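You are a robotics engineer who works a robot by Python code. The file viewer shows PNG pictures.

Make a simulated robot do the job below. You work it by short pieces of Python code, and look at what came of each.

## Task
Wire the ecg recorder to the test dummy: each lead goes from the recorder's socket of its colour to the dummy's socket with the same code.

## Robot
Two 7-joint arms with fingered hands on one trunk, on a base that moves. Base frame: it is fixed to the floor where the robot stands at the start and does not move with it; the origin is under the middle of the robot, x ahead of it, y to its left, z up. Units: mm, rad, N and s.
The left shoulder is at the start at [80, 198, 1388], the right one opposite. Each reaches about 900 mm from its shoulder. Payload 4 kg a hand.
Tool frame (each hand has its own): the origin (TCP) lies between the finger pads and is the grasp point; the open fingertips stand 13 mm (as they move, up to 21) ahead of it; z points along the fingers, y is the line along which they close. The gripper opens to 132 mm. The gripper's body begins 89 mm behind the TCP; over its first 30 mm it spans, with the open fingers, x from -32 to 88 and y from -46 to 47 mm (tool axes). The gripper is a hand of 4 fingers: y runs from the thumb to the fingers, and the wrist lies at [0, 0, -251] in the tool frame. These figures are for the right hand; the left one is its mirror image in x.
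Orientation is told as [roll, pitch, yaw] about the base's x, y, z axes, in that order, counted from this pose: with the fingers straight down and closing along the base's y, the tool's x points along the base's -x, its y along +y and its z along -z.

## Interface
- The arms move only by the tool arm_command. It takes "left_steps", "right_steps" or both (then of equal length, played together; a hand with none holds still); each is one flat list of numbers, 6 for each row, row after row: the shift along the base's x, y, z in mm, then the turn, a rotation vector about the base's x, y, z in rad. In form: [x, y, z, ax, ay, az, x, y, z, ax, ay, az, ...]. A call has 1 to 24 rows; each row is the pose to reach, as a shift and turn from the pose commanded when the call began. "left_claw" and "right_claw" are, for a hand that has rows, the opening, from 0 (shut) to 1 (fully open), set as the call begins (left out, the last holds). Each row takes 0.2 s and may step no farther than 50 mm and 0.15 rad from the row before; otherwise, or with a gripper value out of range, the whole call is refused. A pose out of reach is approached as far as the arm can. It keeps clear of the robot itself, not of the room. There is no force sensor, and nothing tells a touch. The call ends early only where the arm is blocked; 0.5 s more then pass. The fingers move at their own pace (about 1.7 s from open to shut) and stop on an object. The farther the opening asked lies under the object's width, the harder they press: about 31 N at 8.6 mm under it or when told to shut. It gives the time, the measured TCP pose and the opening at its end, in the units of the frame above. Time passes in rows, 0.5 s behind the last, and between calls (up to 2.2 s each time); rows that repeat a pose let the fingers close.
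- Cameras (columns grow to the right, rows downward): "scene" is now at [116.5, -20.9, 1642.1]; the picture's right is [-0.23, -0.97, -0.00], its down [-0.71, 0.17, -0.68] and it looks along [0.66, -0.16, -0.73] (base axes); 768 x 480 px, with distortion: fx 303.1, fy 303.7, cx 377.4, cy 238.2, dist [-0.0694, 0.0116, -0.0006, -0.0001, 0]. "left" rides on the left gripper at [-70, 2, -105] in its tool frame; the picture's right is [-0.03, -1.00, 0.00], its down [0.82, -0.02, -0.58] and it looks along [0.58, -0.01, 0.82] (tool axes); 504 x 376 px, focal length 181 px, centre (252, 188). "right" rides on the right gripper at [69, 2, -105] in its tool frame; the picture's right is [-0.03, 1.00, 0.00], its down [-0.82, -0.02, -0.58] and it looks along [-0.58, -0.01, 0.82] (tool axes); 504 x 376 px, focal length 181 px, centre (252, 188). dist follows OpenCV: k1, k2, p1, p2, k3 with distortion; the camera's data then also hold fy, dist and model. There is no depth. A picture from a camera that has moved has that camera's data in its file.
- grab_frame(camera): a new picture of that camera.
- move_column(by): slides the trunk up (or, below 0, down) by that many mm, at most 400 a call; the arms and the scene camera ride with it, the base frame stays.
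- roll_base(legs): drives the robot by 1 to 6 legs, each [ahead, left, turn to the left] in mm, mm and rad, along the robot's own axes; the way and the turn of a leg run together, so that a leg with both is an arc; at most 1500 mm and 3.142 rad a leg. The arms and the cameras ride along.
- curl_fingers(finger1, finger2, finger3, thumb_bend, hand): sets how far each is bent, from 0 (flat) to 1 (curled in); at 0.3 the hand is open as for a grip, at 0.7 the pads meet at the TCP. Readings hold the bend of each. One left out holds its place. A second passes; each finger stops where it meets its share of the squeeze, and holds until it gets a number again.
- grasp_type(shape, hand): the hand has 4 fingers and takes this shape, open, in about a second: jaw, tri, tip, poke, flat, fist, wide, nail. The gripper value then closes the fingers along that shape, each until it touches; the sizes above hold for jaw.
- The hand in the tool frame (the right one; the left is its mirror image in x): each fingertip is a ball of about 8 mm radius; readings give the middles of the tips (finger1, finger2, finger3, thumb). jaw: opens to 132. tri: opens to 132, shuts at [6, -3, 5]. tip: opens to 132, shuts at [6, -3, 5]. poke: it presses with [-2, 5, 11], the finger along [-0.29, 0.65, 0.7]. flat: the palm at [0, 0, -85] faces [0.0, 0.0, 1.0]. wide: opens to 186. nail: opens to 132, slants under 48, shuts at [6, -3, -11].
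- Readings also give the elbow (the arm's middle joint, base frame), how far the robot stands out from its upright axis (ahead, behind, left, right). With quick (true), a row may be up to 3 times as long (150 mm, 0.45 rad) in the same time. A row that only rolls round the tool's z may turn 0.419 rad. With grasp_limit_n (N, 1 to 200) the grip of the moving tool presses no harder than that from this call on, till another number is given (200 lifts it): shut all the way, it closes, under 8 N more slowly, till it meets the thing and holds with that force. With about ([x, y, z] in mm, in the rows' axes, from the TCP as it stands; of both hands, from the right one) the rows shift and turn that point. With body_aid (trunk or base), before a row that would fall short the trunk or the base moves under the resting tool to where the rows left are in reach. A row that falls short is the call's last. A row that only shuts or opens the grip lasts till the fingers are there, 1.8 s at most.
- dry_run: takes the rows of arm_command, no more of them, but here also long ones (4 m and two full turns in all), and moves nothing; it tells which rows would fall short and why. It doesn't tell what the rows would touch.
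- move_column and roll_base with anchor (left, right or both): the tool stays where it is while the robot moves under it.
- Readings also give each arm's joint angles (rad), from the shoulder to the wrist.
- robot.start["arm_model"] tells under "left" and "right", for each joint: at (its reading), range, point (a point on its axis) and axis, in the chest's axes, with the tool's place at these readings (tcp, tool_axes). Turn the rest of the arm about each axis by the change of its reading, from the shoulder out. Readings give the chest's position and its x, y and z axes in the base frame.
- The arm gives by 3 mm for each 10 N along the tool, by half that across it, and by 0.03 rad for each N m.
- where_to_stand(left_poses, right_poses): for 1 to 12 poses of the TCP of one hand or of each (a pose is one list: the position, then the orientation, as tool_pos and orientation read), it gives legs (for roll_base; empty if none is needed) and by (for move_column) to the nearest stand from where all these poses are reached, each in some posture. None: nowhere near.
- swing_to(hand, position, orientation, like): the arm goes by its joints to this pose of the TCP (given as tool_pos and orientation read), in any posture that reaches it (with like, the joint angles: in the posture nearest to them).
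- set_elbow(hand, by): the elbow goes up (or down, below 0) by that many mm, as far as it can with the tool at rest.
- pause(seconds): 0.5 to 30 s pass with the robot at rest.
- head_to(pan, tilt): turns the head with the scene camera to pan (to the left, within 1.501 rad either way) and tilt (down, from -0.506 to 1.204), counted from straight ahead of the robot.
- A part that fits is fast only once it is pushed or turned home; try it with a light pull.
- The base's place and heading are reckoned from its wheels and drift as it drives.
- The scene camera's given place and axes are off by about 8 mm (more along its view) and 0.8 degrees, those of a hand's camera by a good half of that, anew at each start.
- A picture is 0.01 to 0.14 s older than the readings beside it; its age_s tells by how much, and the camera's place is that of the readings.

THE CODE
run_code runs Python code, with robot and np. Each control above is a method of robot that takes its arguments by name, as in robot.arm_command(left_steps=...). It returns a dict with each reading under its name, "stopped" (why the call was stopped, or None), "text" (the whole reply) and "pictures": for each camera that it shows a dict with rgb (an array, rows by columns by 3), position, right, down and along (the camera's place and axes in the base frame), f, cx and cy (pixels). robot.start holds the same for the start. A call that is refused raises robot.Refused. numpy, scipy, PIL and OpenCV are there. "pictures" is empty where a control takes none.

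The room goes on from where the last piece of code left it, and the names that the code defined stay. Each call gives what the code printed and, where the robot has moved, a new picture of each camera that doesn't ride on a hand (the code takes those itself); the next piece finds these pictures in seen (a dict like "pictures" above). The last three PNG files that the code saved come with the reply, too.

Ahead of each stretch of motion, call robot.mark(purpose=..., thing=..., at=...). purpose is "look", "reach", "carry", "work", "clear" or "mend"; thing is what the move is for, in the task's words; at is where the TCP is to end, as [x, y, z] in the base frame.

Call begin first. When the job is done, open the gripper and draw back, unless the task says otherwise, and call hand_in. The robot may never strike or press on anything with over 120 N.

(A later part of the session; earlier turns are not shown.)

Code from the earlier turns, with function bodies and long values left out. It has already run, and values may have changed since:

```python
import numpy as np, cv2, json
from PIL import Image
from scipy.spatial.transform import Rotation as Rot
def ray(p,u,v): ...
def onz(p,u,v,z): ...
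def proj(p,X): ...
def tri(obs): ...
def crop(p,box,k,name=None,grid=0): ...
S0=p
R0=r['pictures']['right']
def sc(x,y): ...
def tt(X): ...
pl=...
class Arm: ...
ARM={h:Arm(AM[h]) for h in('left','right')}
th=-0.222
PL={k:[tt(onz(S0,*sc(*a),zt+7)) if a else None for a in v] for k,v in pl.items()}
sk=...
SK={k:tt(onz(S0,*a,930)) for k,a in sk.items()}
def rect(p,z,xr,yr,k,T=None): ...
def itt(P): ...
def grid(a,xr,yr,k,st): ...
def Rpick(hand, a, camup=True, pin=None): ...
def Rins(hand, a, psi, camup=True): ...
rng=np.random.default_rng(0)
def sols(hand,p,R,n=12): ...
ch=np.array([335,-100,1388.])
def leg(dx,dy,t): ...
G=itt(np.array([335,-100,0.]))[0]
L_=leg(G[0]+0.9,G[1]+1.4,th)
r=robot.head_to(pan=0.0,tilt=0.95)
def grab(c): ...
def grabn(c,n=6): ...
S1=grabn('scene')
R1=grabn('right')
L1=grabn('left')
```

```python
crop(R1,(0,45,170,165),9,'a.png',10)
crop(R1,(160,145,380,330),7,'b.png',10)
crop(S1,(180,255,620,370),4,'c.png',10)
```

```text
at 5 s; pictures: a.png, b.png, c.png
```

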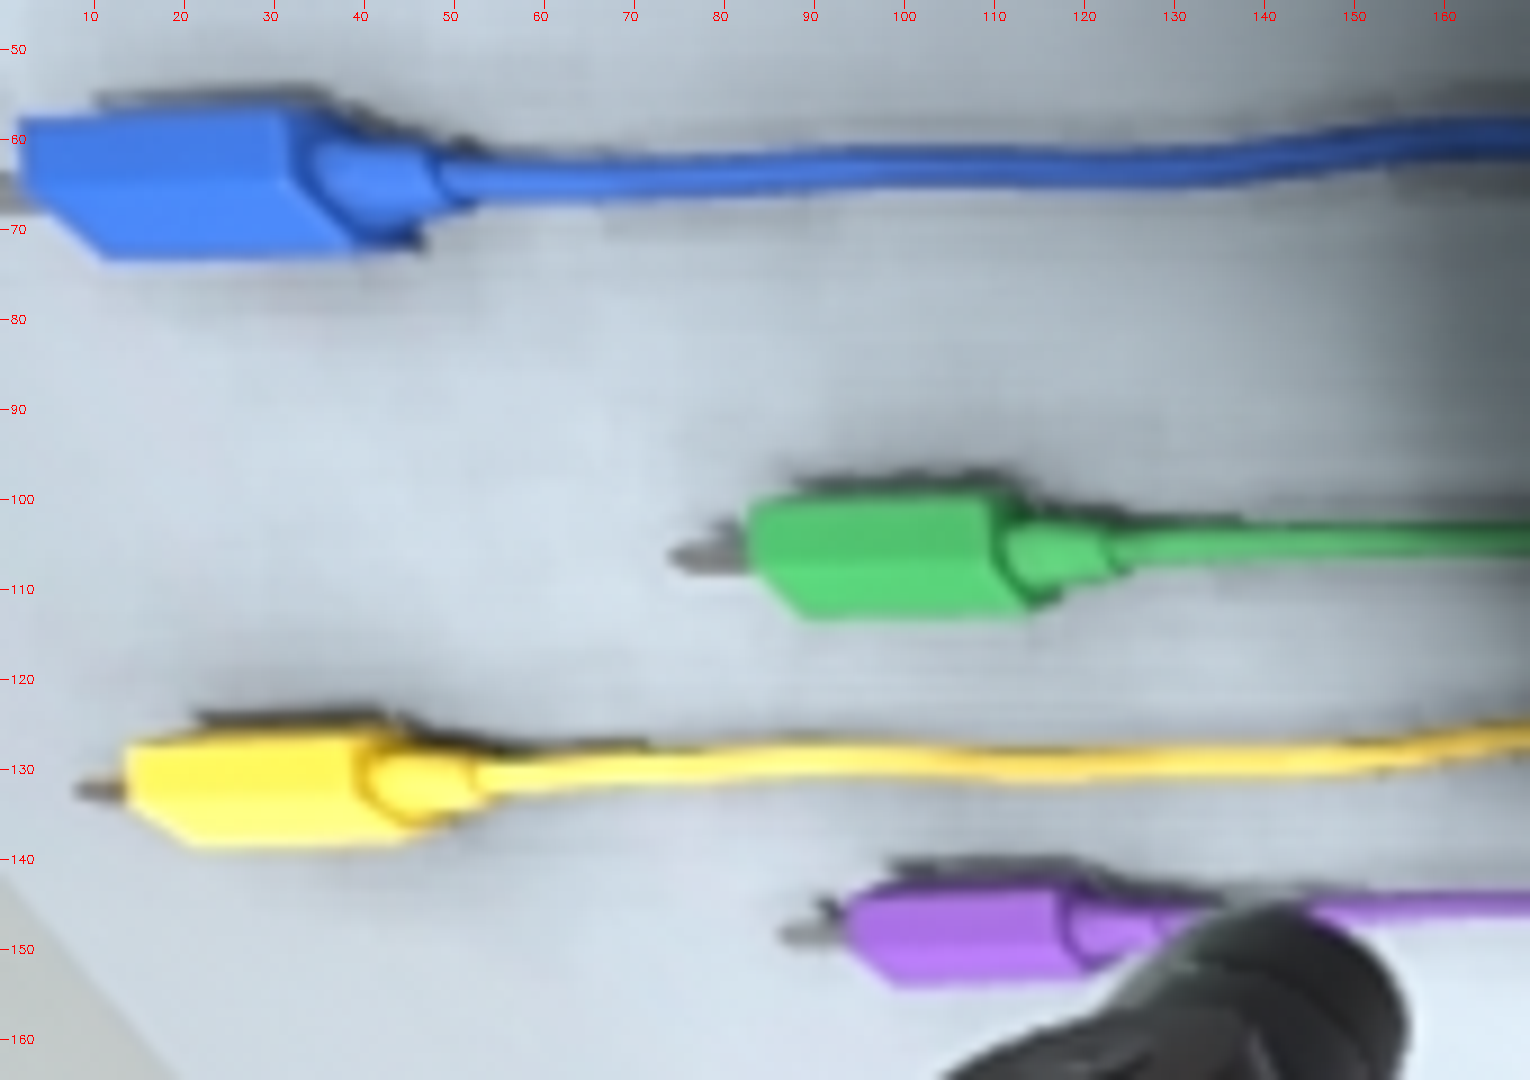

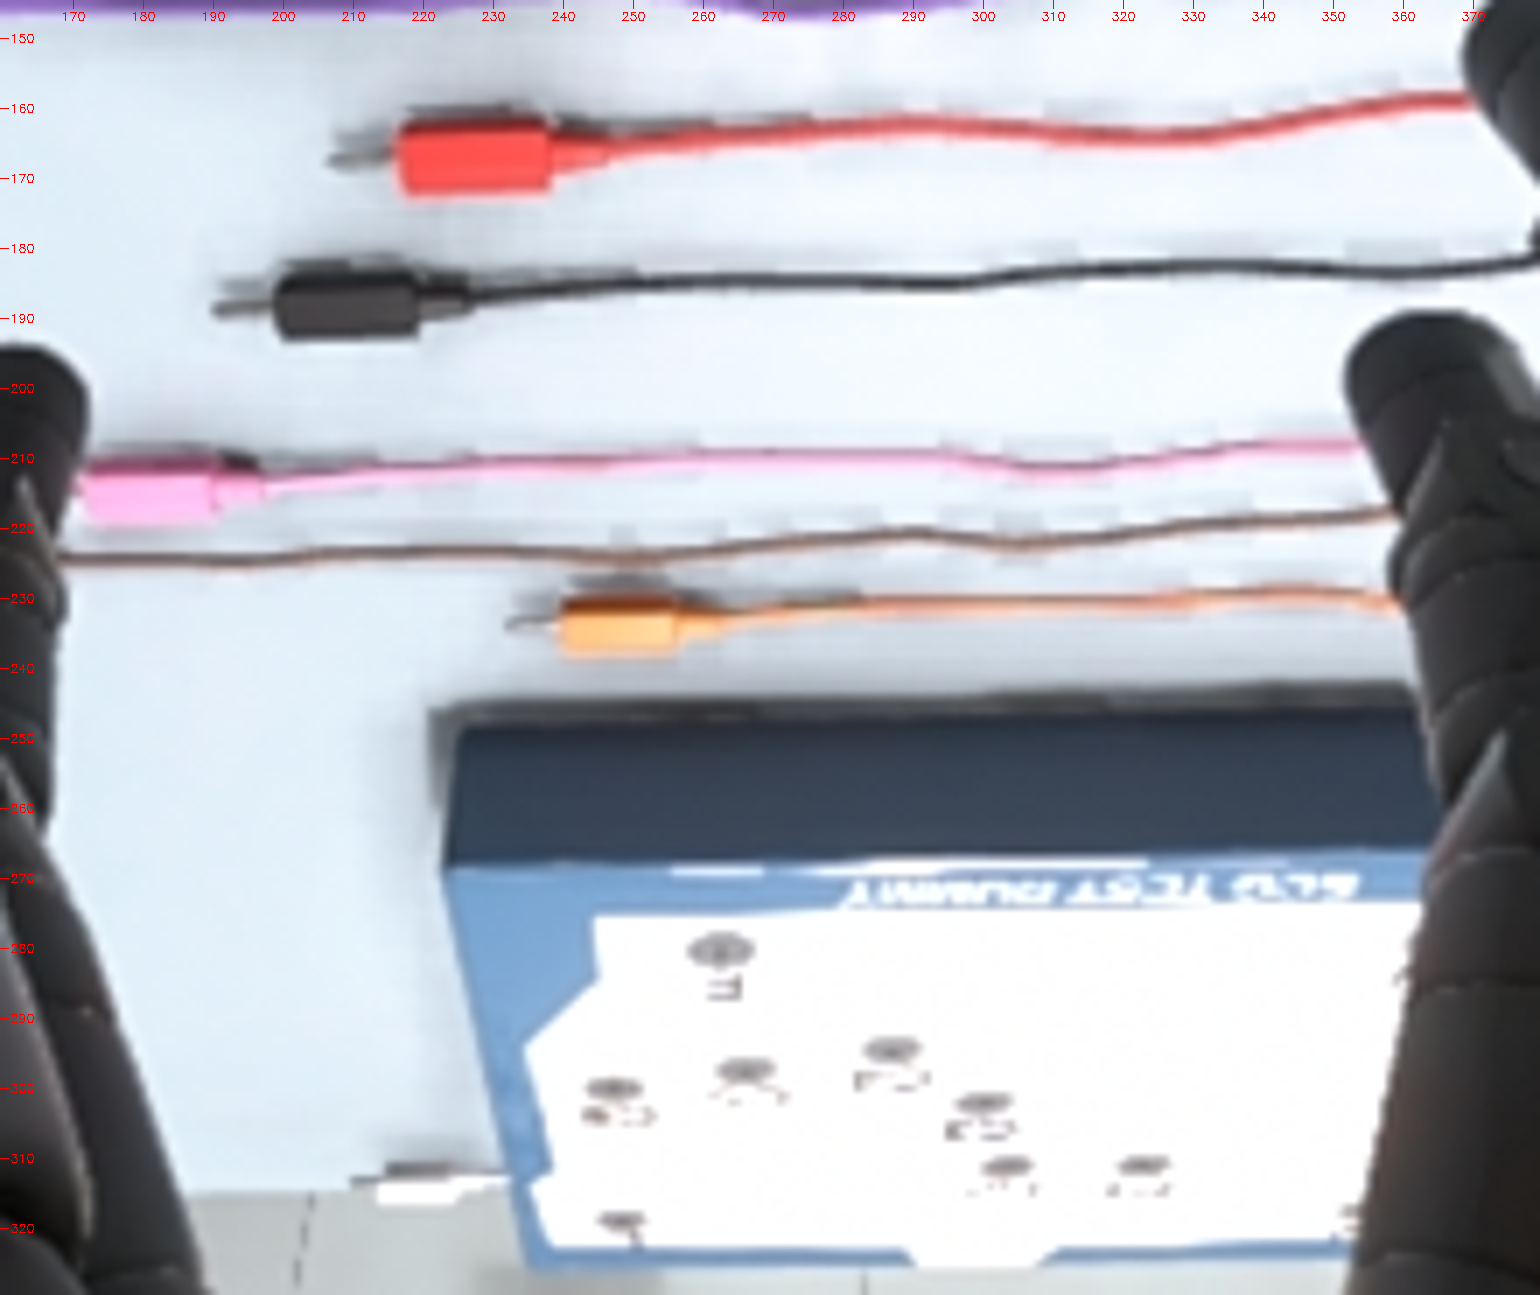

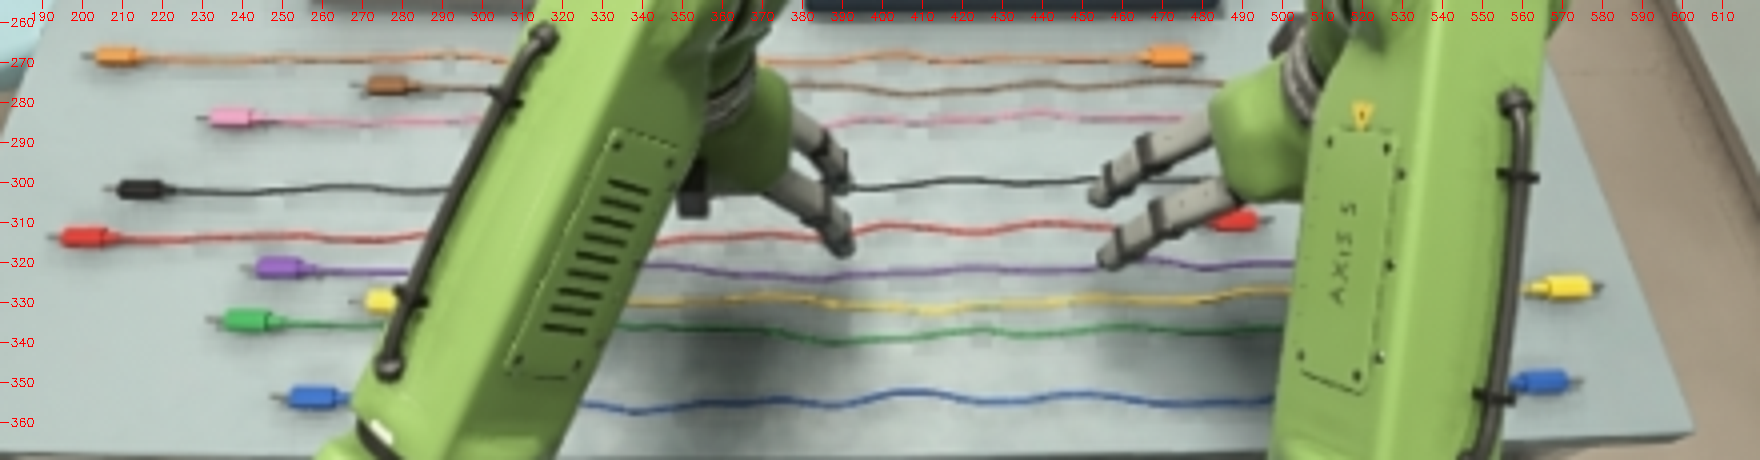

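```python
from scipy.optimize import least_squares
RT=Rot.from_rotvec([0,0,th]).as_matrix()   # T -> base
def toT(p):
    q=dict(p)
    for k in('position','right','down','along'): q[k]=RT.T@np.array(p[k],float)
    return q
def corr(p,e):
    # e: 3 shift (mm) + 3 rot (rad) in camera axes
    M=np.stack([p['right'],p['down'],p['along']],1); q=dict(p)
    q['position']=p['position']+M@e[:3]; M2=M@Rot.from_rotvec(e[3:6]).as_matrix()
    q['right'],q['down'],q['along']=M2.T
    if len(e)>6:
        q['f']=p['f']*(1+e[6]); 
        if 'fy' in p: q['fy']=p['fy']*(1+e[6])
    return q
V={'S0':('scene',0,toT(S0)),'R0':('right',0,toT(R0)),'S1':('scene',1,toT(S1)),'R1':('right',1,toT(R1)),'L1':('left',1,toT(L1))}
OBS=[]
def add(v,d):
    for k,uv in d.items(): OBS.append((v,k,uv))
add('S0',{'s_'+k:a for k,a in sk.items()})
add('S0',{'p_'+k+'LR'[i]:sc(*a) for k,v in pl.items() for i,a in enumerate(v) if a and k!='green'})
add('R0',{'p_greenR':(18,241),'p_purpleR':(23.5,255.5),'p_brownR':(31.5,288.3),'p_brownL':(344,315),'s_purple':(260,341.3),'s_blue':(322.3,345.7),'s_brown':(302.5,344.2),'s_red':(332.5,353),'s_black':(275,349),'s_green':(294.7,350.6),'s_N':(207,336.8)})
add('S1',{'s_red':(274,218.6),'s_yellow':(293.9,218.8),'s_green':(313.8,218.9),'s_orange':(269.8,234.9),'s_blue':(290.5,235.1),'s_brown':(311.1,235.4),'s_R':(390.6,198.3),'s_L':(463.2,198.3),'s_C1':(415.5,206.6),'s_C2':(428.4,206.6),'s_C3':(434,217.1),'s_C4':(444.7,225.5),'s_C5':(456.8,222.9),'s_C6':(468.1,220.2),'s_N':(403.4,240),'s_F':(462.8,239.8),
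 'p_orangeL':(208.5,268.5),'p_brownL':(276,275.6),'p_pinkL':(237,283.7),'p_blackL':(214.5,301.6),'p_redL':(200.5,313.7),'p_purpleL':(249.3,321.3),'p_greenL':(241.3,334.4),'p_blueL':(257.5,353.7),'p_orangeR':(472,268.5),'p_yellowR':(571.5,326.3),'p_blueR':(565,349.8),'p_whiteL':(261,193.3),'p_whiteR':(479.5,190.3)})
add('R1',{'s_F':(262.5,280.2),'s_C6':(247.2,300),'s_C5':(266,297.4),'s_C4':(286.8,294.4),'s_C3':(300,302),'s_C2':(303.3,311),'s_C1':(322.8,310.9),'s_L':(248.2,318.9),'p_orangeR':(247.8,234),'p_blackR':(209,188.2),'p_redR':(227.3,166.9),'p_pinkR':(180.7,214.8),'p_purpleR':(108,148.3),'p_yellowR':(30.5,132.4),'p_greenR':(99.5,106.2),'p_blueR':(22.3,65),'p_whiteR':(219,313.5)})
add('L1',{'p_yellowL':(84,145.2),'p_greenL':(17.5,152.5),'p_blueL':(79,184.3)})
def BA(verbose=True,extra=None):
    names=sorted({o[1] for o in OBS}); ix={n:i for i,n in enumerate(names)}
    X0=[]
    for n in names:
        o=[o for o in OBS if o[1]==n][-1]; X0.append(onz(V[o[0]][2],*o[2],930 if n[0]=='s' else 895)[:2])
    cams=['scene','left','right']
    byv={}
    for v,n,uv in OBS: byv.setdefault(v,[]).append((ix[n],uv))
    kind=np.array([0 if n[0]=='p' else (2 if n[2].isupper() else 1) for n in names])
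    def unpack(x):
        E={c:x[6*i:6*i+6] for i,c in enumerate(cams)}; b=x[18:21]; zs=x[21:24]
        X=np.c_[x[24:].reshape(-1,2),zs[kind]]; return E,b,zs,X
    def f(x):
        E,b,zs,X=unpack(x); res=[]
        for v,l in byv.items():
            c,st,p=V[v]; P=X[[i for i,_ in l]]
            if st==0: P=P@Rot.from_rotvec([0,0,b[2]]).as_matrix().T+[b[0],b[1],0]
            res.append(((proj(corr(p,E[c]),P)-np.array([u for _,u in l]))/(0.3 if v!='R0' else 0.6)).ravel())
        res+= [E['scene']/[5,5,8,.008,.008,.008],E['left']/[3,3,4,.005,.005,.005],E['right']/[3,3,4,.005,.005,.005],b/[5,5,.008]]
        return np.concatenate(res)
    x0=np.r_[np.zeros(21),895,930,930,np.ravel(X0)]
    s=least_squares(f,x0,loss='soft_l1',x_scale='jac')
    E,b,zs,X=unpack(s.x); cov=np.linalg.inv(s.jac.T@s.jac)
    if verbose:
        print('rms',np.sqrt(np.mean(s.fun**2)),'z',zs,np.sqrt(np.diag(cov))[21:24],'base',b*[1,1,1000])
        for c in cams: print(c,E[c]*[1,1,1,1e3,1e3,1e3])
    return E,dict(zip(names,X))
E,PT=BA()
for k in PT: print(k,PT[k])
R1c=corr(V['R1'][2],E['right']); zc=PT['p_greenR'][2]
for nm,uv,z in [('red top near L',(216.3,166),zc+6),('red top near R',(238.3,165.3),zc+6),('red top far L',(217,172.5),zc+6),('red top far R',(238,171.8),zc+6),('red pin tip',(206.3,167.3),zc),('relief end',(246.5,166),zc),('green top near L',(82.7,100.3),zc+6),('green top near R',(108.7,99.4),zc+6),('green top far L',(83.3,107.5),zc+6),('green bottom far L',(88.8,113.3),zc-6),('gpin',(73.7,106.3),zc)]:
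    print(nm,onz(R1c,*uv,z))
```

```text
rms 0.5062439794582183 z [890.92 928.42 928.67] [5.15 5.05 4.92] base [-0.86 -1.52  4.14]
scene [-2.19 -5.32 11.2  -1.84 16.47 -3.7 ]
left [-0.59  4.39 -1.68 -2.65 -1.06 -2.56]
right [-6.18 -0.12  4.47  0.15  1.92 -0.69]
p_blackL [776.2  307.58 890.92]
p_blackR [ 781.88 -432.44  890.92]
p_blueL [644.79 166.74 890.92]
p_blueR [ 642.29 -576.71  890.92]
p_brownL [853.72 158.24 890.92]
p_brownR [ 851.35 -583.62  890.92]
p_greenL [690.88 216.57 890.92]
p_greenR [ 678.02 -525.55  890.92]
p_orangeL [875.63 353.76 890.92]
p_orangeR [ 873.87 -385.04  890.92]
p_pinkL [828.35 259.87 890.92]
p_pinkR [ 828.24 -482.23  890.92]
p_purpleL [723.86 204.05 890.92]
p_purpleR [ 722.37 -538.69  890.92]
p_redL [742.72 335.4  890.92]
p_redR [ 750.65 -404.7   890.92]
p_whiteL [1163.7   265.54  890.92]
p_whiteR [1177.64 -472.21  890.92]
p_yellowL [702.11 130.25 890.92]
p_yellowR [ 701.76 -613.91  890.92]
s_C1 [1070.46 -238.02  928.67]
s_C2 [1070.12 -278.1   928.67]
s_C3 [1028.6  -290.04  928.67]
s_C4 [ 996.82 -317.96  928.67]
s_C5 [1006.65 -355.84  928.67]
s_C6 [1016.55 -391.44  928.67]
s_F [ 945.7  -362.61  928.67]
s_L [1105.5  -393.11  928.67]
s_N [ 945.97 -193.12  928.67]
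s_R [1104.39 -163.25  928.67]
s_black [1021.28    7.44  928.42]
s_blue [963.63 127.23 928.42]
s_brown [962.39  68.28 928.42]
s_green [1022.23   66.79  928.42]
s_orange [964.61 186.78 928.42]
s_pink [961.59   8.8  928.42]
s_purple [961.07 -50.9  928.42]
s_red [1023.72  185.78  928.42]
s_white [1019.68  -51.38  928.42]
s_yellow [1022.82  125.98  928.42]
red top near L [ 745.8  -416.57  896.92]
red top near R [ 745.66 -390.48  896.92]
red top far L [ 754.67 -416.99  896.92]
red top far R [ 754.47 -391.49  896.92]
red pin tip [ 750.4  -430.5   890.92]
relief end [ 750.11 -381.13  890.92]
green top near L [ 671.35 -534.13  896.92]
green top near R [ 671.32 -508.94  896.92]
green top far L [ 677.68 -537.19  896.92]
green bottom far L [ 685.53 -545.04  884.92]
gpin [ 677.32 -551.38  890.92]
at 5 s; pictures: none, as the robot has not moved
```

```python
robot.mark(purpose='reach',thing='right plug of the orange lead',at=(RT@PT['p_orangeR']).tolist())
r=robot.grasp_type(shape='tip',hand='right'); print(r['right_bend'],r['right_fingertips'],r['right_grip_width'])
d=RT@np.array([40,20,20.])
rows=[]
for i in range(1,7): rows+=list(d*i/6)+[0,0,0]
r=robot.arm_command(right_steps=[float(x) for x in rows],right_claw=0.2); print(r['text']); ST=r
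R2=grabn('right',3); crop(R2,(0,0,504,376),3,'a.png',20)
```

```text
[0.3, 0.3, 0.3, 0.3] [[18.1, 74.2, 5.3], [-18.0, 73.7, 5.1], [-18.0, -74.3, 5.3], [17.4, -73.6, 5.6]] 131.8
time_s: 7.9
left_tool_pos: [689.0, -225.5, 986.9]
left_orientation: [-0.001, 0.002, -0.229]
left_grip_width: 131.9
left_shape: jaw
left_bend: [0.3, 0.3, 0.3, 0.3]
left_fingertips: [[-18.2, 74.1, 5.4], [18.1, 73.8, 5.3], [18.1, -73.4, 5.8], [-18.3, -74.4, 5.0]]
left_joint angles: [-0.482, -0.499, 1.194, 1.33, 1.965, 2.731, -2.265]
left_elbow: [468.4, -36.1, 1139.3]
right_tool_pos: [656.5, -503.6, 1007.0]
right_orientation: [0.002, 0.003, -0.229]
right_grip_width: 24.2
right_shape: tip
right_bend: [0.68, 0.68, 0.68, 0.62]
right_fingertips: [[17.8, 13.2, 2.9], [-17.9, 13.6, 2.5], [-18.2, -12.4, 3.0], [17.5, -17.8, 3.5]]
right_joint angles: [0.127, -0.553, 1.295, 1.314, 1.864, 2.843, 0.166]
right_elbow: [384.0, -403.1, 1150.9]
right joints allow a turn about the tool's z of: [2.793, -0.873]
trunk travel left (down, up): [-798.0, 42.0]
robot x, y, heading: [302.3, -175.7, -0.227]
stands out: [482.0, 275.0, 311.0, 302.0]
chest position: [304.5, -176.1, 1390.7]
chest axes: [[0.974, -0.2265, -0.0013], [0.2265, 0.974, 0.0004], [0.0012, -0.0007, 1.0]]
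head pan, tilt: [0.0, 0.949]
at 8 s; pictures: scene, a.png
```

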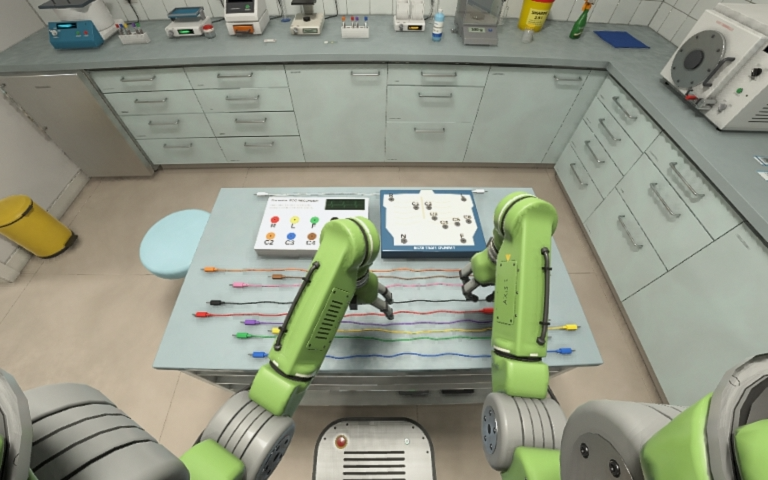

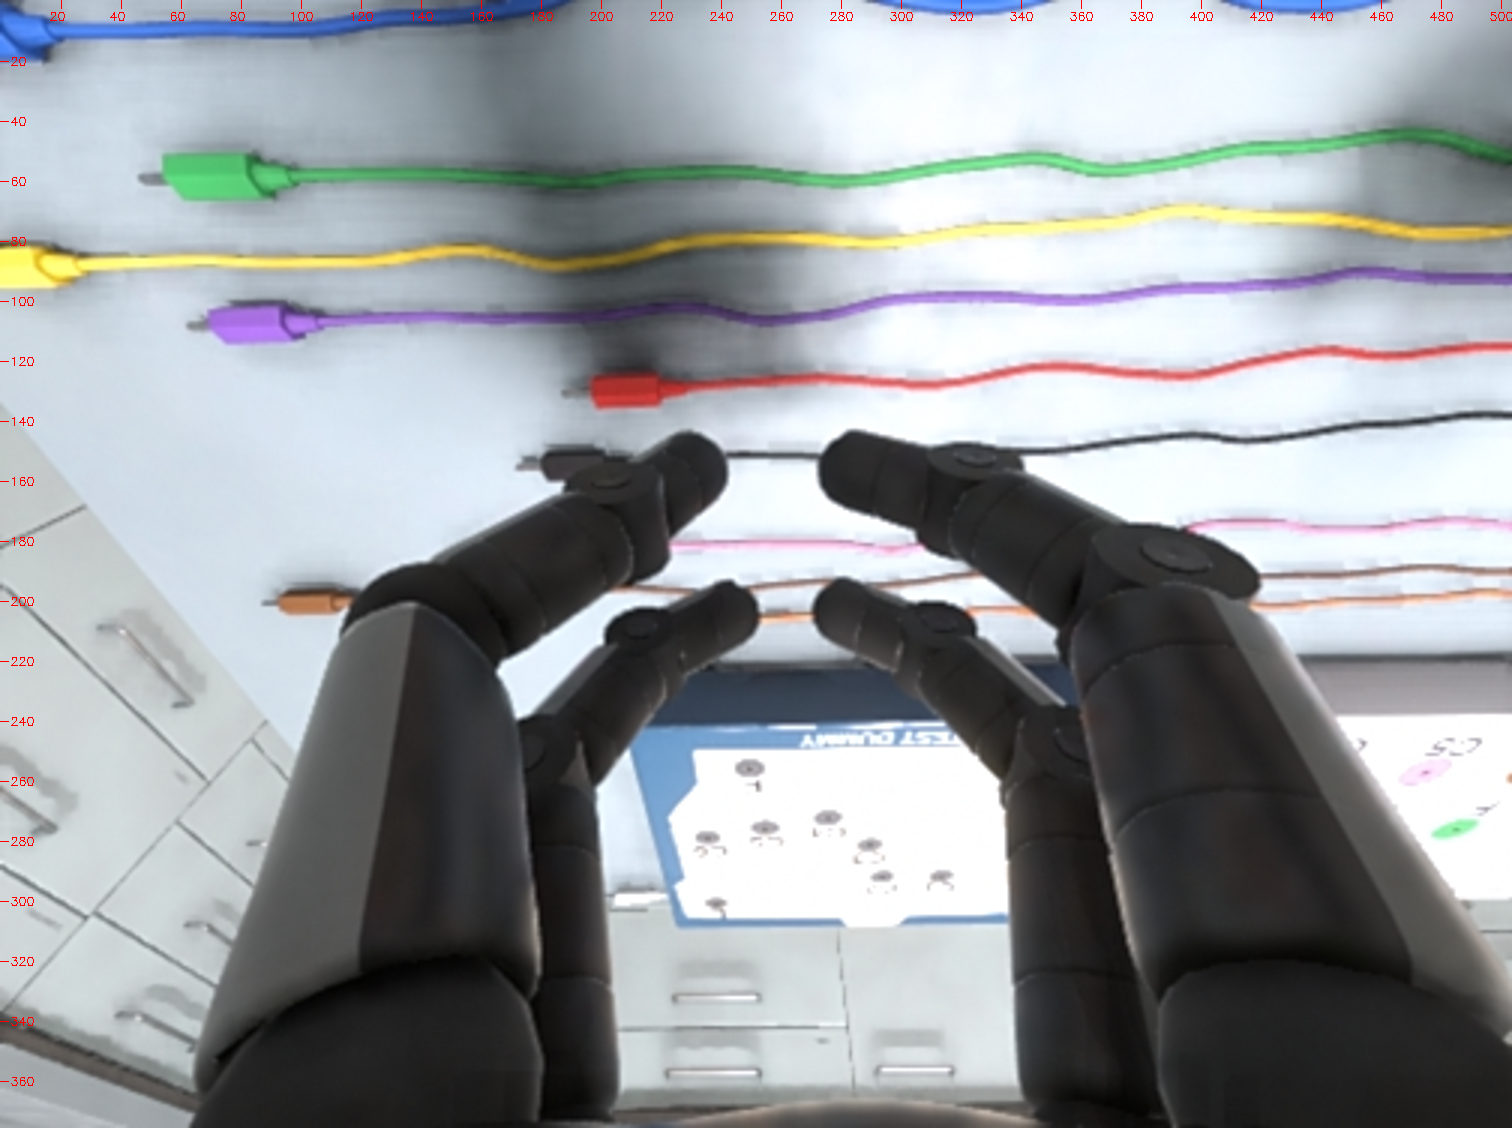

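```python
def Rof(o): return Rot.from_euler('xyz',o).as_matrix()@np.diag([-1,1,-1.])
def toolcam(p,st,hand):
    R=Rof(st[hand+'_orientation']); t=np.array(st[hand+'_tool_pos']); q=dict(p)
    q['position']=R.T@(p['position']-t)
    for k in('right','down','along'): q[k]=R.T@p[k]
    return q
tc=toolcam(R2,ST,'right'); np.set_printoptions(precision=3); print({k:v for k,v in tc.items() if k!='rgb'}); np.set_printoptions(precision=2)
def onx(p,u,v,x):
    o,d=ray(p,u,v); return o+d*(x-o[0])/d[0]
print(proj(tc,np.array(ST['right_fingertips'])))
for nm,uv,x in[('f2 DIP',(312.5,205.5),-9),('f2 PIP',(358,246),-8),('f3 DIP',(212,207.5),-9),('f3 PIP',(172,248),-8),('f1 DIP',(324,152),27),('f1 PIP',(392,184),28),('th DIP',(202,160),27),('th PIP',(140,197),28),('f1 open DIP',(411,155),27),('f1 open PIP',(444,194),28)]:
    print(nm,onx(tc,*uv,x))
a=crop(R2,(190,130,350,230),10,None,10)
for u,v in proj(tc,np.array(ST['right_fingertips'])): cv2.circle(a,(int((u-190+.5)*10),int((v-130+.5)*10)),4,(255,0,0),-1)
a=(255*(a/255.)**0.55).astype(np.uint8); Image.fromarray(a).save('a.png')
S2=grabn('scene'); crop(S2,(440,230,530,320),10,'b.png',10)
L2=grabn('left'); crop(L2,(400,100,504,376),4,'c.png',10)
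print([m for m in dir(robot) if not m.startswith('_')])
```

```text
{'position': array([  70.548,    1.089, -104.687]), 'right': array([-0.026,  1.   ,  0.002]), 'down': array([-0.815, -0.02 , -0.579]), 'along': array([-0.579, -0.016,  0.815]), 'f': 181.0, 'cx': 252.0, 'cy': 188.0, 'age_s': 0.116}
[[272.94 158.06]
 [271.59 200.81]
 [237.71 201.34]
 [225.7  159.14]]
f2 DIP [ -9.    38.8  -13.95]
f2 PIP [ -8.    52.77 -46.74]
f3 DIP [ -9.   -27.74 -14.1 ]
f3 PIP [ -8.   -42.51 -46.29]
f1 DIP [27.   40.39 -9.7 ]
f1 PIP [ 28.    56.57 -43.92]
th DIP [ 27.   -27.2  -16.28]
th PIP [ 28.   -43.76 -49.29]
f1 open DIP [ 27.    84.31 -15.98]
f1 open PIP [ 28.    71.2  -51.07]
['Refused', 'start']
at 8 s; pictures: a.png, b.png, c.png
```

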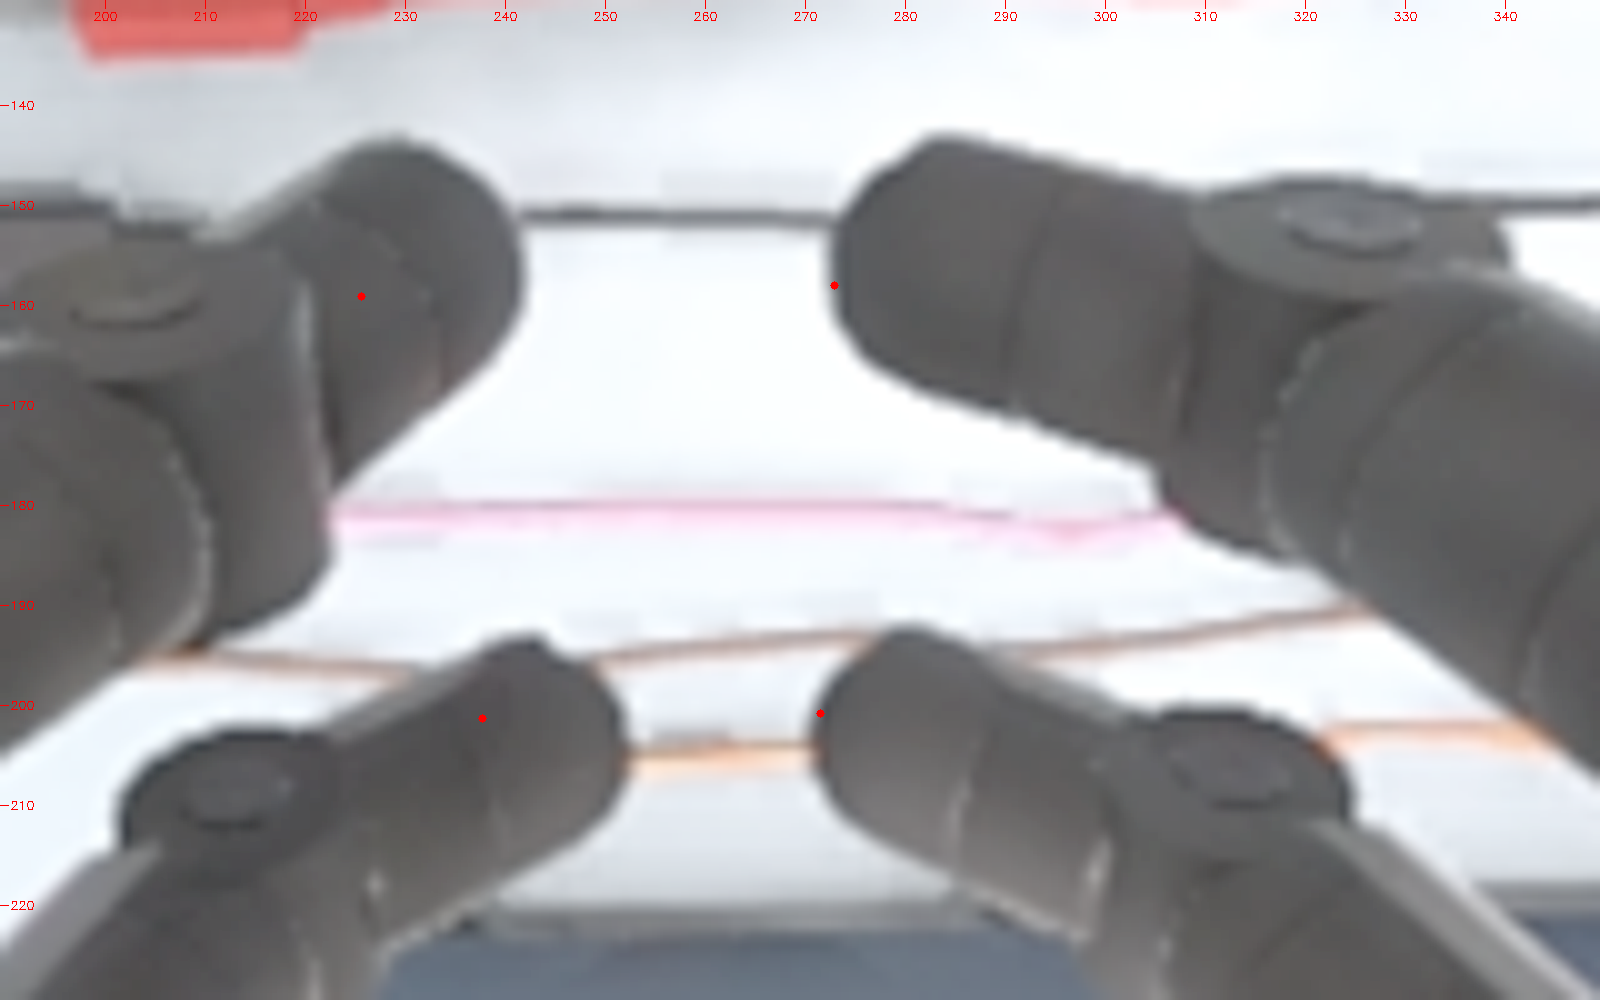

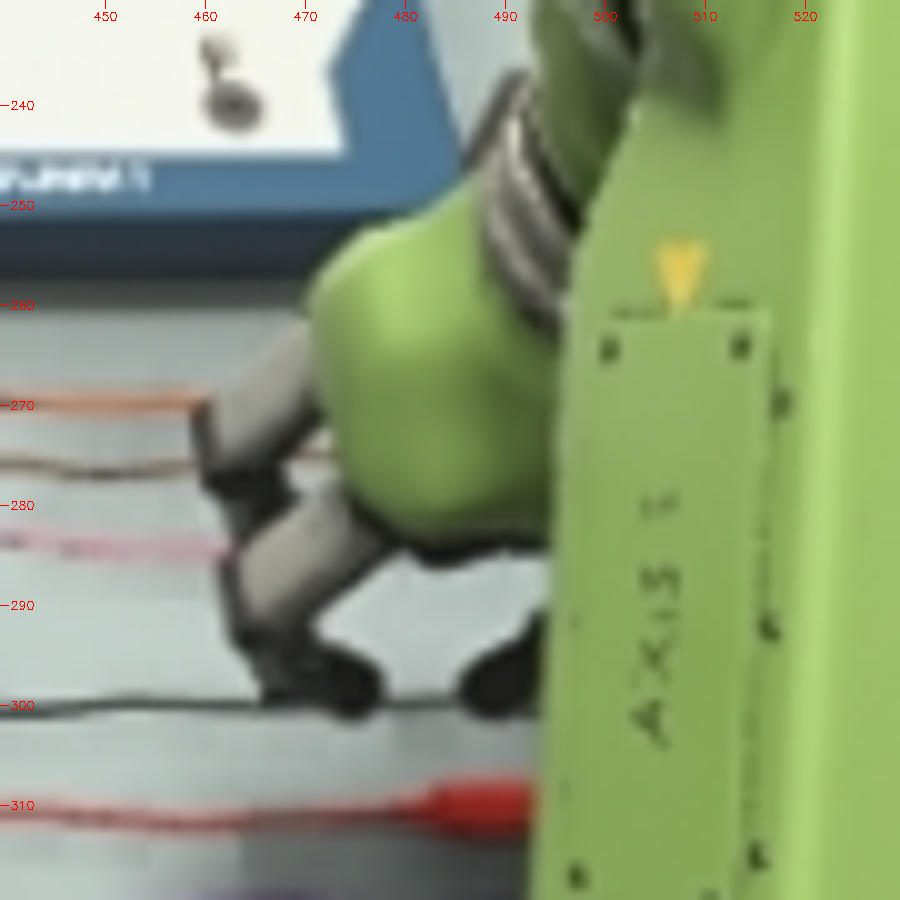

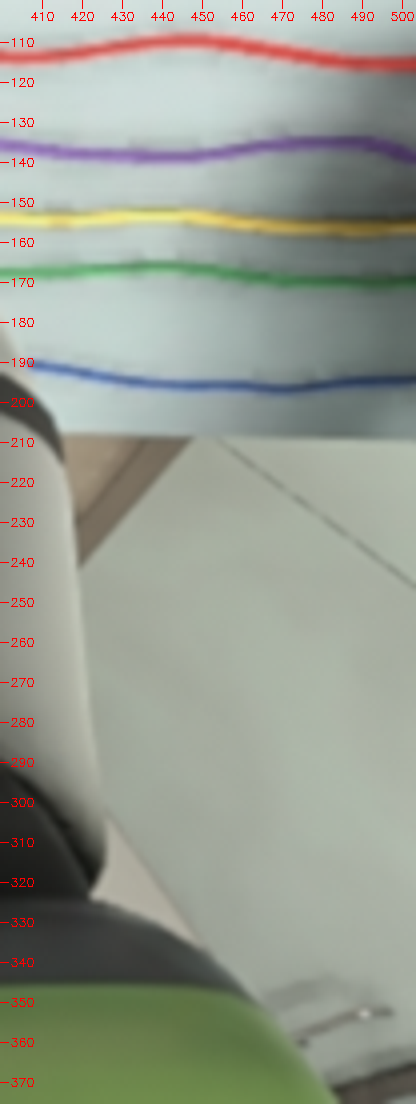

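```python
S1c=corr(V['S1'][2],E['scene'])
for nm,uv in [('rec FL',(253,247.8)),('rec F mid',(315,248.7)),('rec BL',(268,196.5)),('rec BR',(368,196.8)),('dum FL',(380.5,250)),('dum FR',(487,250)),('dum BL',(379.7,189)),('dum BR',(471.3,189))]: print(nm,onz(S1c,*uv,928.5))
print('dum FR',onz(R1c,222.7,268,928.5),onz(R1c,225,248.8,885.5),onz(R1c,360,265.8,928.5),onz(R1c,360,245.8,885.5))
for nm,uv in [('tab FL',(153,365)),('tab FR',(602.5,362.5)),('tab BL',(220,187.5)),('tab BR',(532,186.5))]: print(nm,onz(S1c,*uv,885.5))
CH=RT.T@np.array(ST['chest position']); print(CH)
a=np.radians(60)
def tcp_for(hand,P,R): return P-R@np.array([-18 if hand=='right' else 18,0,4.])
def feas(hand,P,R,ch,br):
    A=ARM[hand]; best=None
    for q5 in (0.3,1.9):
      for q7 in (-2,0,2):
        q=np.array([0,0,0.7,0.8,q5,1.5*br,q7]); q,ep,er=A.ik(tcp_for(hand,P,R)-ch,R,q,it=40)
        if ep<2 and er<0.01 and q[5]*br>0: return q
    return None
for dz in (0,-120):
  ch=CH+[0,0,dz]; print('dz',dz)
  for hand,socks in (('left',['red','yellow','black','orange','purple']),('right',['R','L','C2','C6','F','N'])):
    for s_ in socks:
        line=''
        for br in(1,-1):
            line+=' br%+d: '%br+' '.join(str(p) for p in range(-90,91,30) if feas(hand,PT['s_'+s_]+[0,0,22],Rins(hand,a,np.radians(p)),ch,br) is not None)
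        print(hand,s_,line)
    for c in('orange','black','yellow','blue'):
        print('  pick',c,[feas(hand,PT['p_'+c+hand[0].upper()],Rpick(hand,a),ch,br) for br in(1,-1)])
```

```text
rec FL [920.15 224.88 928.5 ]
rec F mid [916.99  52.03 928.5 ]
rec BL [1112.93  221.07  928.5 ]
rec BR [1110.51  -92.83  928.5 ]
dum FL [ 912.27 -128.11  928.5 ]
dum FR [ 910.85 -425.23  928.5 ]
dum BL [1144.42 -130.01  928.5 ]
dum BR [1146.33 -426.96  928.5 ]
dum FR [ 907.58 -424.74  928.5 ] [ 918.22 -427.52  885.5 ] [ 908.63 -212.47  928.5 ] [ 917.52 -188.79  885.5 ]
tab FL [615.15 415.94 885.5 ]
tab FR [ 609.89 -664.87  885.5 ]
tab BL [1197.15  417.33  885.5 ]
tab BR [1204.12 -669.1   885.5 ]
[ 335.8  -104.73 1390.7 ]
dz 0
left red  br+1: 0 30 60 br-1: -60 -30 0 30 60
left yellow  br+1: 0 30 60 br-1: -60 -30 0 30 60
left black  br+1: 0 30 60 br-1: -60 -30 0 30 60
left orange  br+1: 0 30 60 90 br-1: -90 -60 -30 0 30 60 90
left purple  br+1: -30 0 30 60 br-1: -90 -60 -30 0 30 60
  pick orange [array([ 0.1 ,  0.35,  0.11,  1.03,  1.56,  1.72, -0.5 ]), array([ 0.1 ,  0.19,  0.54,  0.66, -0.56, -1.67, -2.53])]
  pick black [array([ 0.01, -0.12,  0.36,  1.32,  1.48,  1.9 , -0.62]), array([ 0.01, -0.3 ,  0.8 ,  0.98, -0.47, -1.84, -2.48])]
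  pick yellow [array([-0.55, -0.27,  0.52,  1.3 ,  0.98,  2.75, -0.88]), array([-0.55, -0.47,  1.01,  0.88,  0.1 , -2.55, -1.69])]
  pick blue [array([-0.54, -0.48,  0.52,  1.51,  0.99,  2.73, -0.87]), array([-0.54, -0.74,  1.06,  1.09,  0.08, -2.52, -1.7 ])]
right R  br+1: -30 0 br-1: -30 0 30
right L  br+1: -30 0 br-1: -30 0 30
right C2  br+1: -60 -30 0 br-1: -60 -30 0 30 60
right C6  br+1: -90 -60 -30 0 br-1: -90 -60 -30 0 30 60
right F  br+1: -90 -60 -30 0 90 br-1: -90 -60 -30 0 30 60 90
right N  br+1: -90 -60 -30 0 30 br-1: -90 -60 -30 0 30 60 90
  pick orange [array([-0.27,  0.49, -0.09,  1.07,  1.37,  2.18, -0.53]), array([-0.27,  0.24,  0.59,  0.49, -0.3 , -2.07, -2.1 ])]
  pick black [array([-0.22, -0.  ,  0.22,  1.37,  1.32,  2.2 , -0.68]), array([-0.22, -0.26,  0.83,  0.88, -0.31, -2.1 , -2.21])]
  pick yellow [array([ 0.33, -0.36,  0.49,  1.43,  1.67,  1.52, -0.61]), array([ 0.34, -0.5 ,  0.79,  1.2 , -0.62, -1.48, -2.82])]
  pick blue [array([ 0.27, -0.55,  0.46,  1.64,  1.64,  1.58, -0.58]), array([ 0.27, -0.75,  0.84,  1.36, -0.61, -1.52, -2.73])]
dz -120
left red  br+1: -60 -30 0 30 60 90 br-1: -60 -30 0 30 60 90
left yellow  br+1: -60 -30 0 30 60 90 br-1: -90 -60 -30 0 30 60 90
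left black  br+1: -90 -60 -30 0 30 60 br-1: -90 -60 -30 0 30 60
left orange  br+1: -90 -60 -30 0 30 60 90 br-1: -90 -60 -30 0 30 60 90
left purple  br+1: -90 -60 -30 0 30 60 90 br-1: -90 -60 -30 0 30 60 90
  pick orange [array([ 0.1 ,  0.17,  0.49,  1.16,  1.46,  1.96, -0.91]), array([ 0.1 ,  0.03,  0.83,  0.87, -0.43, -1.9 , -2.72])]
  pick black [array([ 0.01, -0.22,  0.62,  1.51,  1.32,  2.15, -1.05]), array([ 0.01, -0.42,  1.03,  1.19, -0.36, -2.07, -2.64])]
  pick yellow [array([-0.55, -0.77,  1.59,  0.77,  0.89,  2.83, -0.99]), array([-0.55, -0.77,  1.59,  0.78,  0.28, -2.83, -1.6 ])]
  pick blue [array([-0.54, -1.08,  1.57,  1.12,  0.88,  2.83, -1.01]), array([-0.54, -1.07,  1.56,  1.12,  0.28, -2.83, -1.61])]
right R  br+1: -30 0 30 br-1: -30 0 30 60
right L  br+1: -60 -30 0 br-1: -60 -30 0 30
right C2  br+1: -60 -30 0 30 br-1: -60 -30 0 30 60
right C6  br+1: -90 -60 -30 0 30 60 br-1: -90 -60 -30 0 30 60
right F  br+1: -90 -60 -30 0 30 60 90 br-1: -90 -60 -30 0 30 60 90
right N  br+1: -90 -60 -30 0 30 60 90 br-1: -90 -60 -30 0 30 60 90
  pick orange [array([-0.27,  0.29,  0.31,  1.22,  1.06,  2.5 , -1.08]), array([-0.27,  0.07,  0.9 ,  0.7 , -0.17, -2.36, -2.21])]
  pick black [array([-0.22, -0.14,  0.56,  1.5 ,  1.05,  2.49, -1.18]), array([-0.22, -0.4 ,  1.09,  1.07, -0.2 , -2.36, -2.33])]
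  pick yellow [array([ 0.33, -0.46,  0.73,  1.63,  1.63,  1.77, -1.  ]), array([ 0.33, -0.74,  1.23,  1.26, -0.49, -1.65, -2.97])]
  pick blue [array([ 0.27, -0.67,  0.7 ,  1.86,  1.58,  1.83, -0.98]), array([ 0.27, -0.88,  1.03,  1.64, -0.46, -1.75, -2.93])]
at 8 s; pictures: none, as the robot has not moved
```

```python
def pose(hand,st=None):
    st=st or ST
    return RT.T@np.array(st[hand+'_tool_pos']), RT.T@Rof(st[hand+'_orientation'])
def chest(st=None):
    st=st or ST
    return RT.T@np.array(st['chest position']), RT.T@np.array(st['chest axes']).T
def ori(R): return Rot.from_matrix(RT@R@np.diag([-1,1,-1.])).as_euler('xyz')
A_PICK=np.radians(60)
HOV={}
for hand in('left','right'):
    R=Rpick(hand,A_PICK); P=PT['p_pink'+hand[0].upper()].copy(); P[2]=1000
    P[1]+= -7 if hand=='left' else 7
    t=tcp_for(hand,P,R); c,Rc=chest()
    q0=np.array(ST[hand+'_joint angles'])
    q,ep,er=ARM[hand].ik(Rc.T@(t-c),Rc.T@R,[0,0,0.6,0.9,-0.4,-1.9,-2.4]); print(hand,t,q,ep,er)
    HOV[hand]=(t,R,q)
    for s_ in np.linspace(0,1,9):
        tt_,RR,Ps,_=ARM[hand].fk(q0+(q-q0)*s_,True); print('  ',Rc@tt_+c,(Rc@RR)[:,2],Rc@Ps[5]+c)
```

```text
left [ 828.35  258.41 1017.59] [-0.12 -0.14  0.82  1.1  -0.28 -2.23 -2.47] 0.0031396350254441078 8.256442295346697e-06
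   [720.28 -69.06 987.51] [ 0. -0. -1.] [ 719.99  -68.97 1238.91]
   [ 847.58   72.37 1043.41] [ 0.45  0.52 -0.73] [ 735.6   -59.07 1226.13]
   [ 928.57  127.44 1185.19] [ 0.71  0.7  -0.11] [ 750.8   -48.03 1213.55]
   [ 972.64   65.89 1300.88] [0.82 0.4  0.4 ] [ 765.48  -35.87 1201.2 ]
   [1003.58  -48.78 1300.19] [ 0.89 -0.1   0.44] [ 779.58  -22.6  1189.09]
   [1024.14 -107.09 1180.32] [ 0.92 -0.39  0.01] [ 793.     -8.27 1177.23]
   [1010.34  -41.64 1028.06] [ 0.81 -0.19 -0.55] [ 805.65    7.09 1165.64]
   [940.27 116.36 955.64] [ 0.49  0.37 -0.79] [ 817.46   23.43 1154.33]
   [ 828.33  258.41 1017.6 ] [ 0.    0.87 -0.5 ] [ 828.34   40.7  1143.32]
right [ 828.24 -480.77 1017.59] [-0.1  -0.14  0.82  1.1  -0.3  -2.18 -2.51] 0.0027343586028326207 7.380927940503565e-06
   [ 748.43 -347.03 1007.5 ] [-0.  0. -1.] [ 748.38 -347.28 1258.9 ]
   [ 774.23 -511.38 1061.05] [ 0.06 -0.69 -0.72] [ 759.97 -338.83 1243.32]
   [ 829.28 -573.05 1202.99] [ 0.23 -0.97 -0.1 ] [ 771.2  -329.74 1228.02]
   [ 914.48 -504.28 1321.25] [ 0.53 -0.73  0.43] [ 782.02 -320.03 1213.03]
   [1002.73 -367.82 1323.2 ] [ 0.84 -0.23  0.5 ] [ 792.38 -309.73 1198.37]
   [1051.22 -269.75 1202.84] [0.99 0.12 0.07] [ 802.22 -298.85 1184.06]
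   [1029.61 -280.38 1045.31] [ 0.87  0.03 -0.5 ] [ 811.5  -287.43 1170.11]
   [ 942.28 -381.69  964.17] [ 0.49 -0.42 -0.77] [ 820.16 -275.51 1156.56]
   [ 828.21 -480.76 1017.61] [-0.   -0.87 -0.5 ] [ 828.17 -263.1  1143.41]
at 8 s; pictures: none, as the robot has not moved
```

```python
from scipy.spatial.transform import Slerp
def upd(r):
    global ST
    ST=r
    if r.get('stopped'): print('STOPPED',r['stopped'])
    return r
def mark(purpose,thing,at): robot.mark(purpose=purpose,thing=thing,at=[float(x) for x in RT@np.array(at)])
CMD={}
def sync(hand): CMD[hand]=pose(hand)
def rows_for(hand,poses):
    t0,R0_=CMD[hand]; out=[]
    for t,R in poses: out+=list(RT@(t-t0))+list(RT@Rot.from_matrix(R@R0_.T).as_rotvec())
    return [float(x) for x in out]
def play(paths,claws={},**kw):
    n=max(len(p) for p in paths.values()); paths={h:list(p)+[p[-1]]*(n-len(p)) for h,p in paths.items()}
    for i in range(0,n,24):
        args=dict(kw)
        for h,p in paths.items():
            args[h+'_steps']=rows_for(h,p[i:i+24])
            if h in claws and i==0: args[h+'_claw']=claws[h]
        r=upd(robot.arm_command(**args))
        for h,p in paths.items(): CMD[h]=p[i:i+24][-1]
        bad=False
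        for h in paths:
            t,R=pose(h); e=t-CMD[h][0]; er=Rot.from_matrix(R@CMD[h][1].T).as_rotvec()
            if np.linalg.norm(e)>6 or np.linalg.norm(er)>0.04: bad=True; print('OFF',h,e,er)
        if r.get('stopped') or (bad and i+24<n):
            print(r['text']); return r
    return r
def line(hand,t,R=None,step=40,astep=0.13,n=None,start=None):
    t0,R0_=start or CMD[hand]; R=R0_ if R is None else R
    rv=Rot.from_matrix(R@R0_.T).as_rotvec()
    n=n or max(1,int(np.ceil(max(np.linalg.norm(t-t0)/step,np.linalg.norm(rv)/astep))))
    return [(t0+(t-t0)*s,Rot.from_rotvec(rv*s).as_matrix()@R0_) for s in np.arange(1,n+1)/n]
def show(h=None):
    for hand in ([h] if h else ['left','right']):
        t,R=pose(hand); print(hand,'t',t,'err',t-CMD[hand][0],Rot.from_matrix(R@CMD[hand][1].T).as_rotvec()*1e3,'q',ST[hand+'_joint angles'],'\n   w',ST[hand+'_grip_width'],ST[hand+'_bend'],ST[hand+'_fingertips'])
mark('reach','plugs of the pink lead',HOV['left'][0])
for h in('left','right'): upd(robot.grasp_type(shape='nail',hand=h)); sync(h)
print(ST['left_fingertips'],ST['right_fingertips'])
play({'left':line('left',np.array([740,40,1040.]),n=7),'right':line('right',np.array([755,-365,1040.]),n=7)},{'left':0.3,'right':0.3})
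show()
R3=grabn('right',3); L3=grabn('left',3); ST3=ST
crop(R3,(100,100,440,330),4,'a.png',20); crop(L3,(0,0,504,376),3,'b.png',20)
```

```text
[[-18.2, 74.1, 5.4], [18.1, 73.8, 5.3], [18.1, -73.4, 5.8], [-18.3, -74.4, 5.0]] [[17.8, 72.7, 6.2], [-17.3, 72.2, 6.9], [-18.1, -71.8, 6.1], [18.2, -73.2, 5.9]]
left t [ 739.12   39.61 1040.  ] err [-0.88 -0.39  0.  ] [0. 0. 0.] q [-0.157, -0.738, 1.6, 1.182, 1.906, 2.796, -2.649] 
   w 38.0 [0.63, 0.63, 0.63, 0.47] [[-17.9, 27.1, -11.5], [17.9, 27.4, -11.2], [18.2, -27.3, -10.9], [-17.7, -27.2, -10.2]]
right t [ 754.12 -366.14 1039.5 ] err [-0.88 -1.14 -0.5 ] [0. 0. 0.] q [0.178, -0.604, 1.518, 1.15, 1.829, 2.88, 0.079] 
   w 39.5 [0.62, 0.62, 0.62, 0.46] [[18.5, 27.8, -10.1], [-18.0, 27.9, -10.1], [-17.6, -27.6, -9.7], [18.7, -27.6, -11.4]]
at 12 s; pictures: scene, a.png, b.png
```

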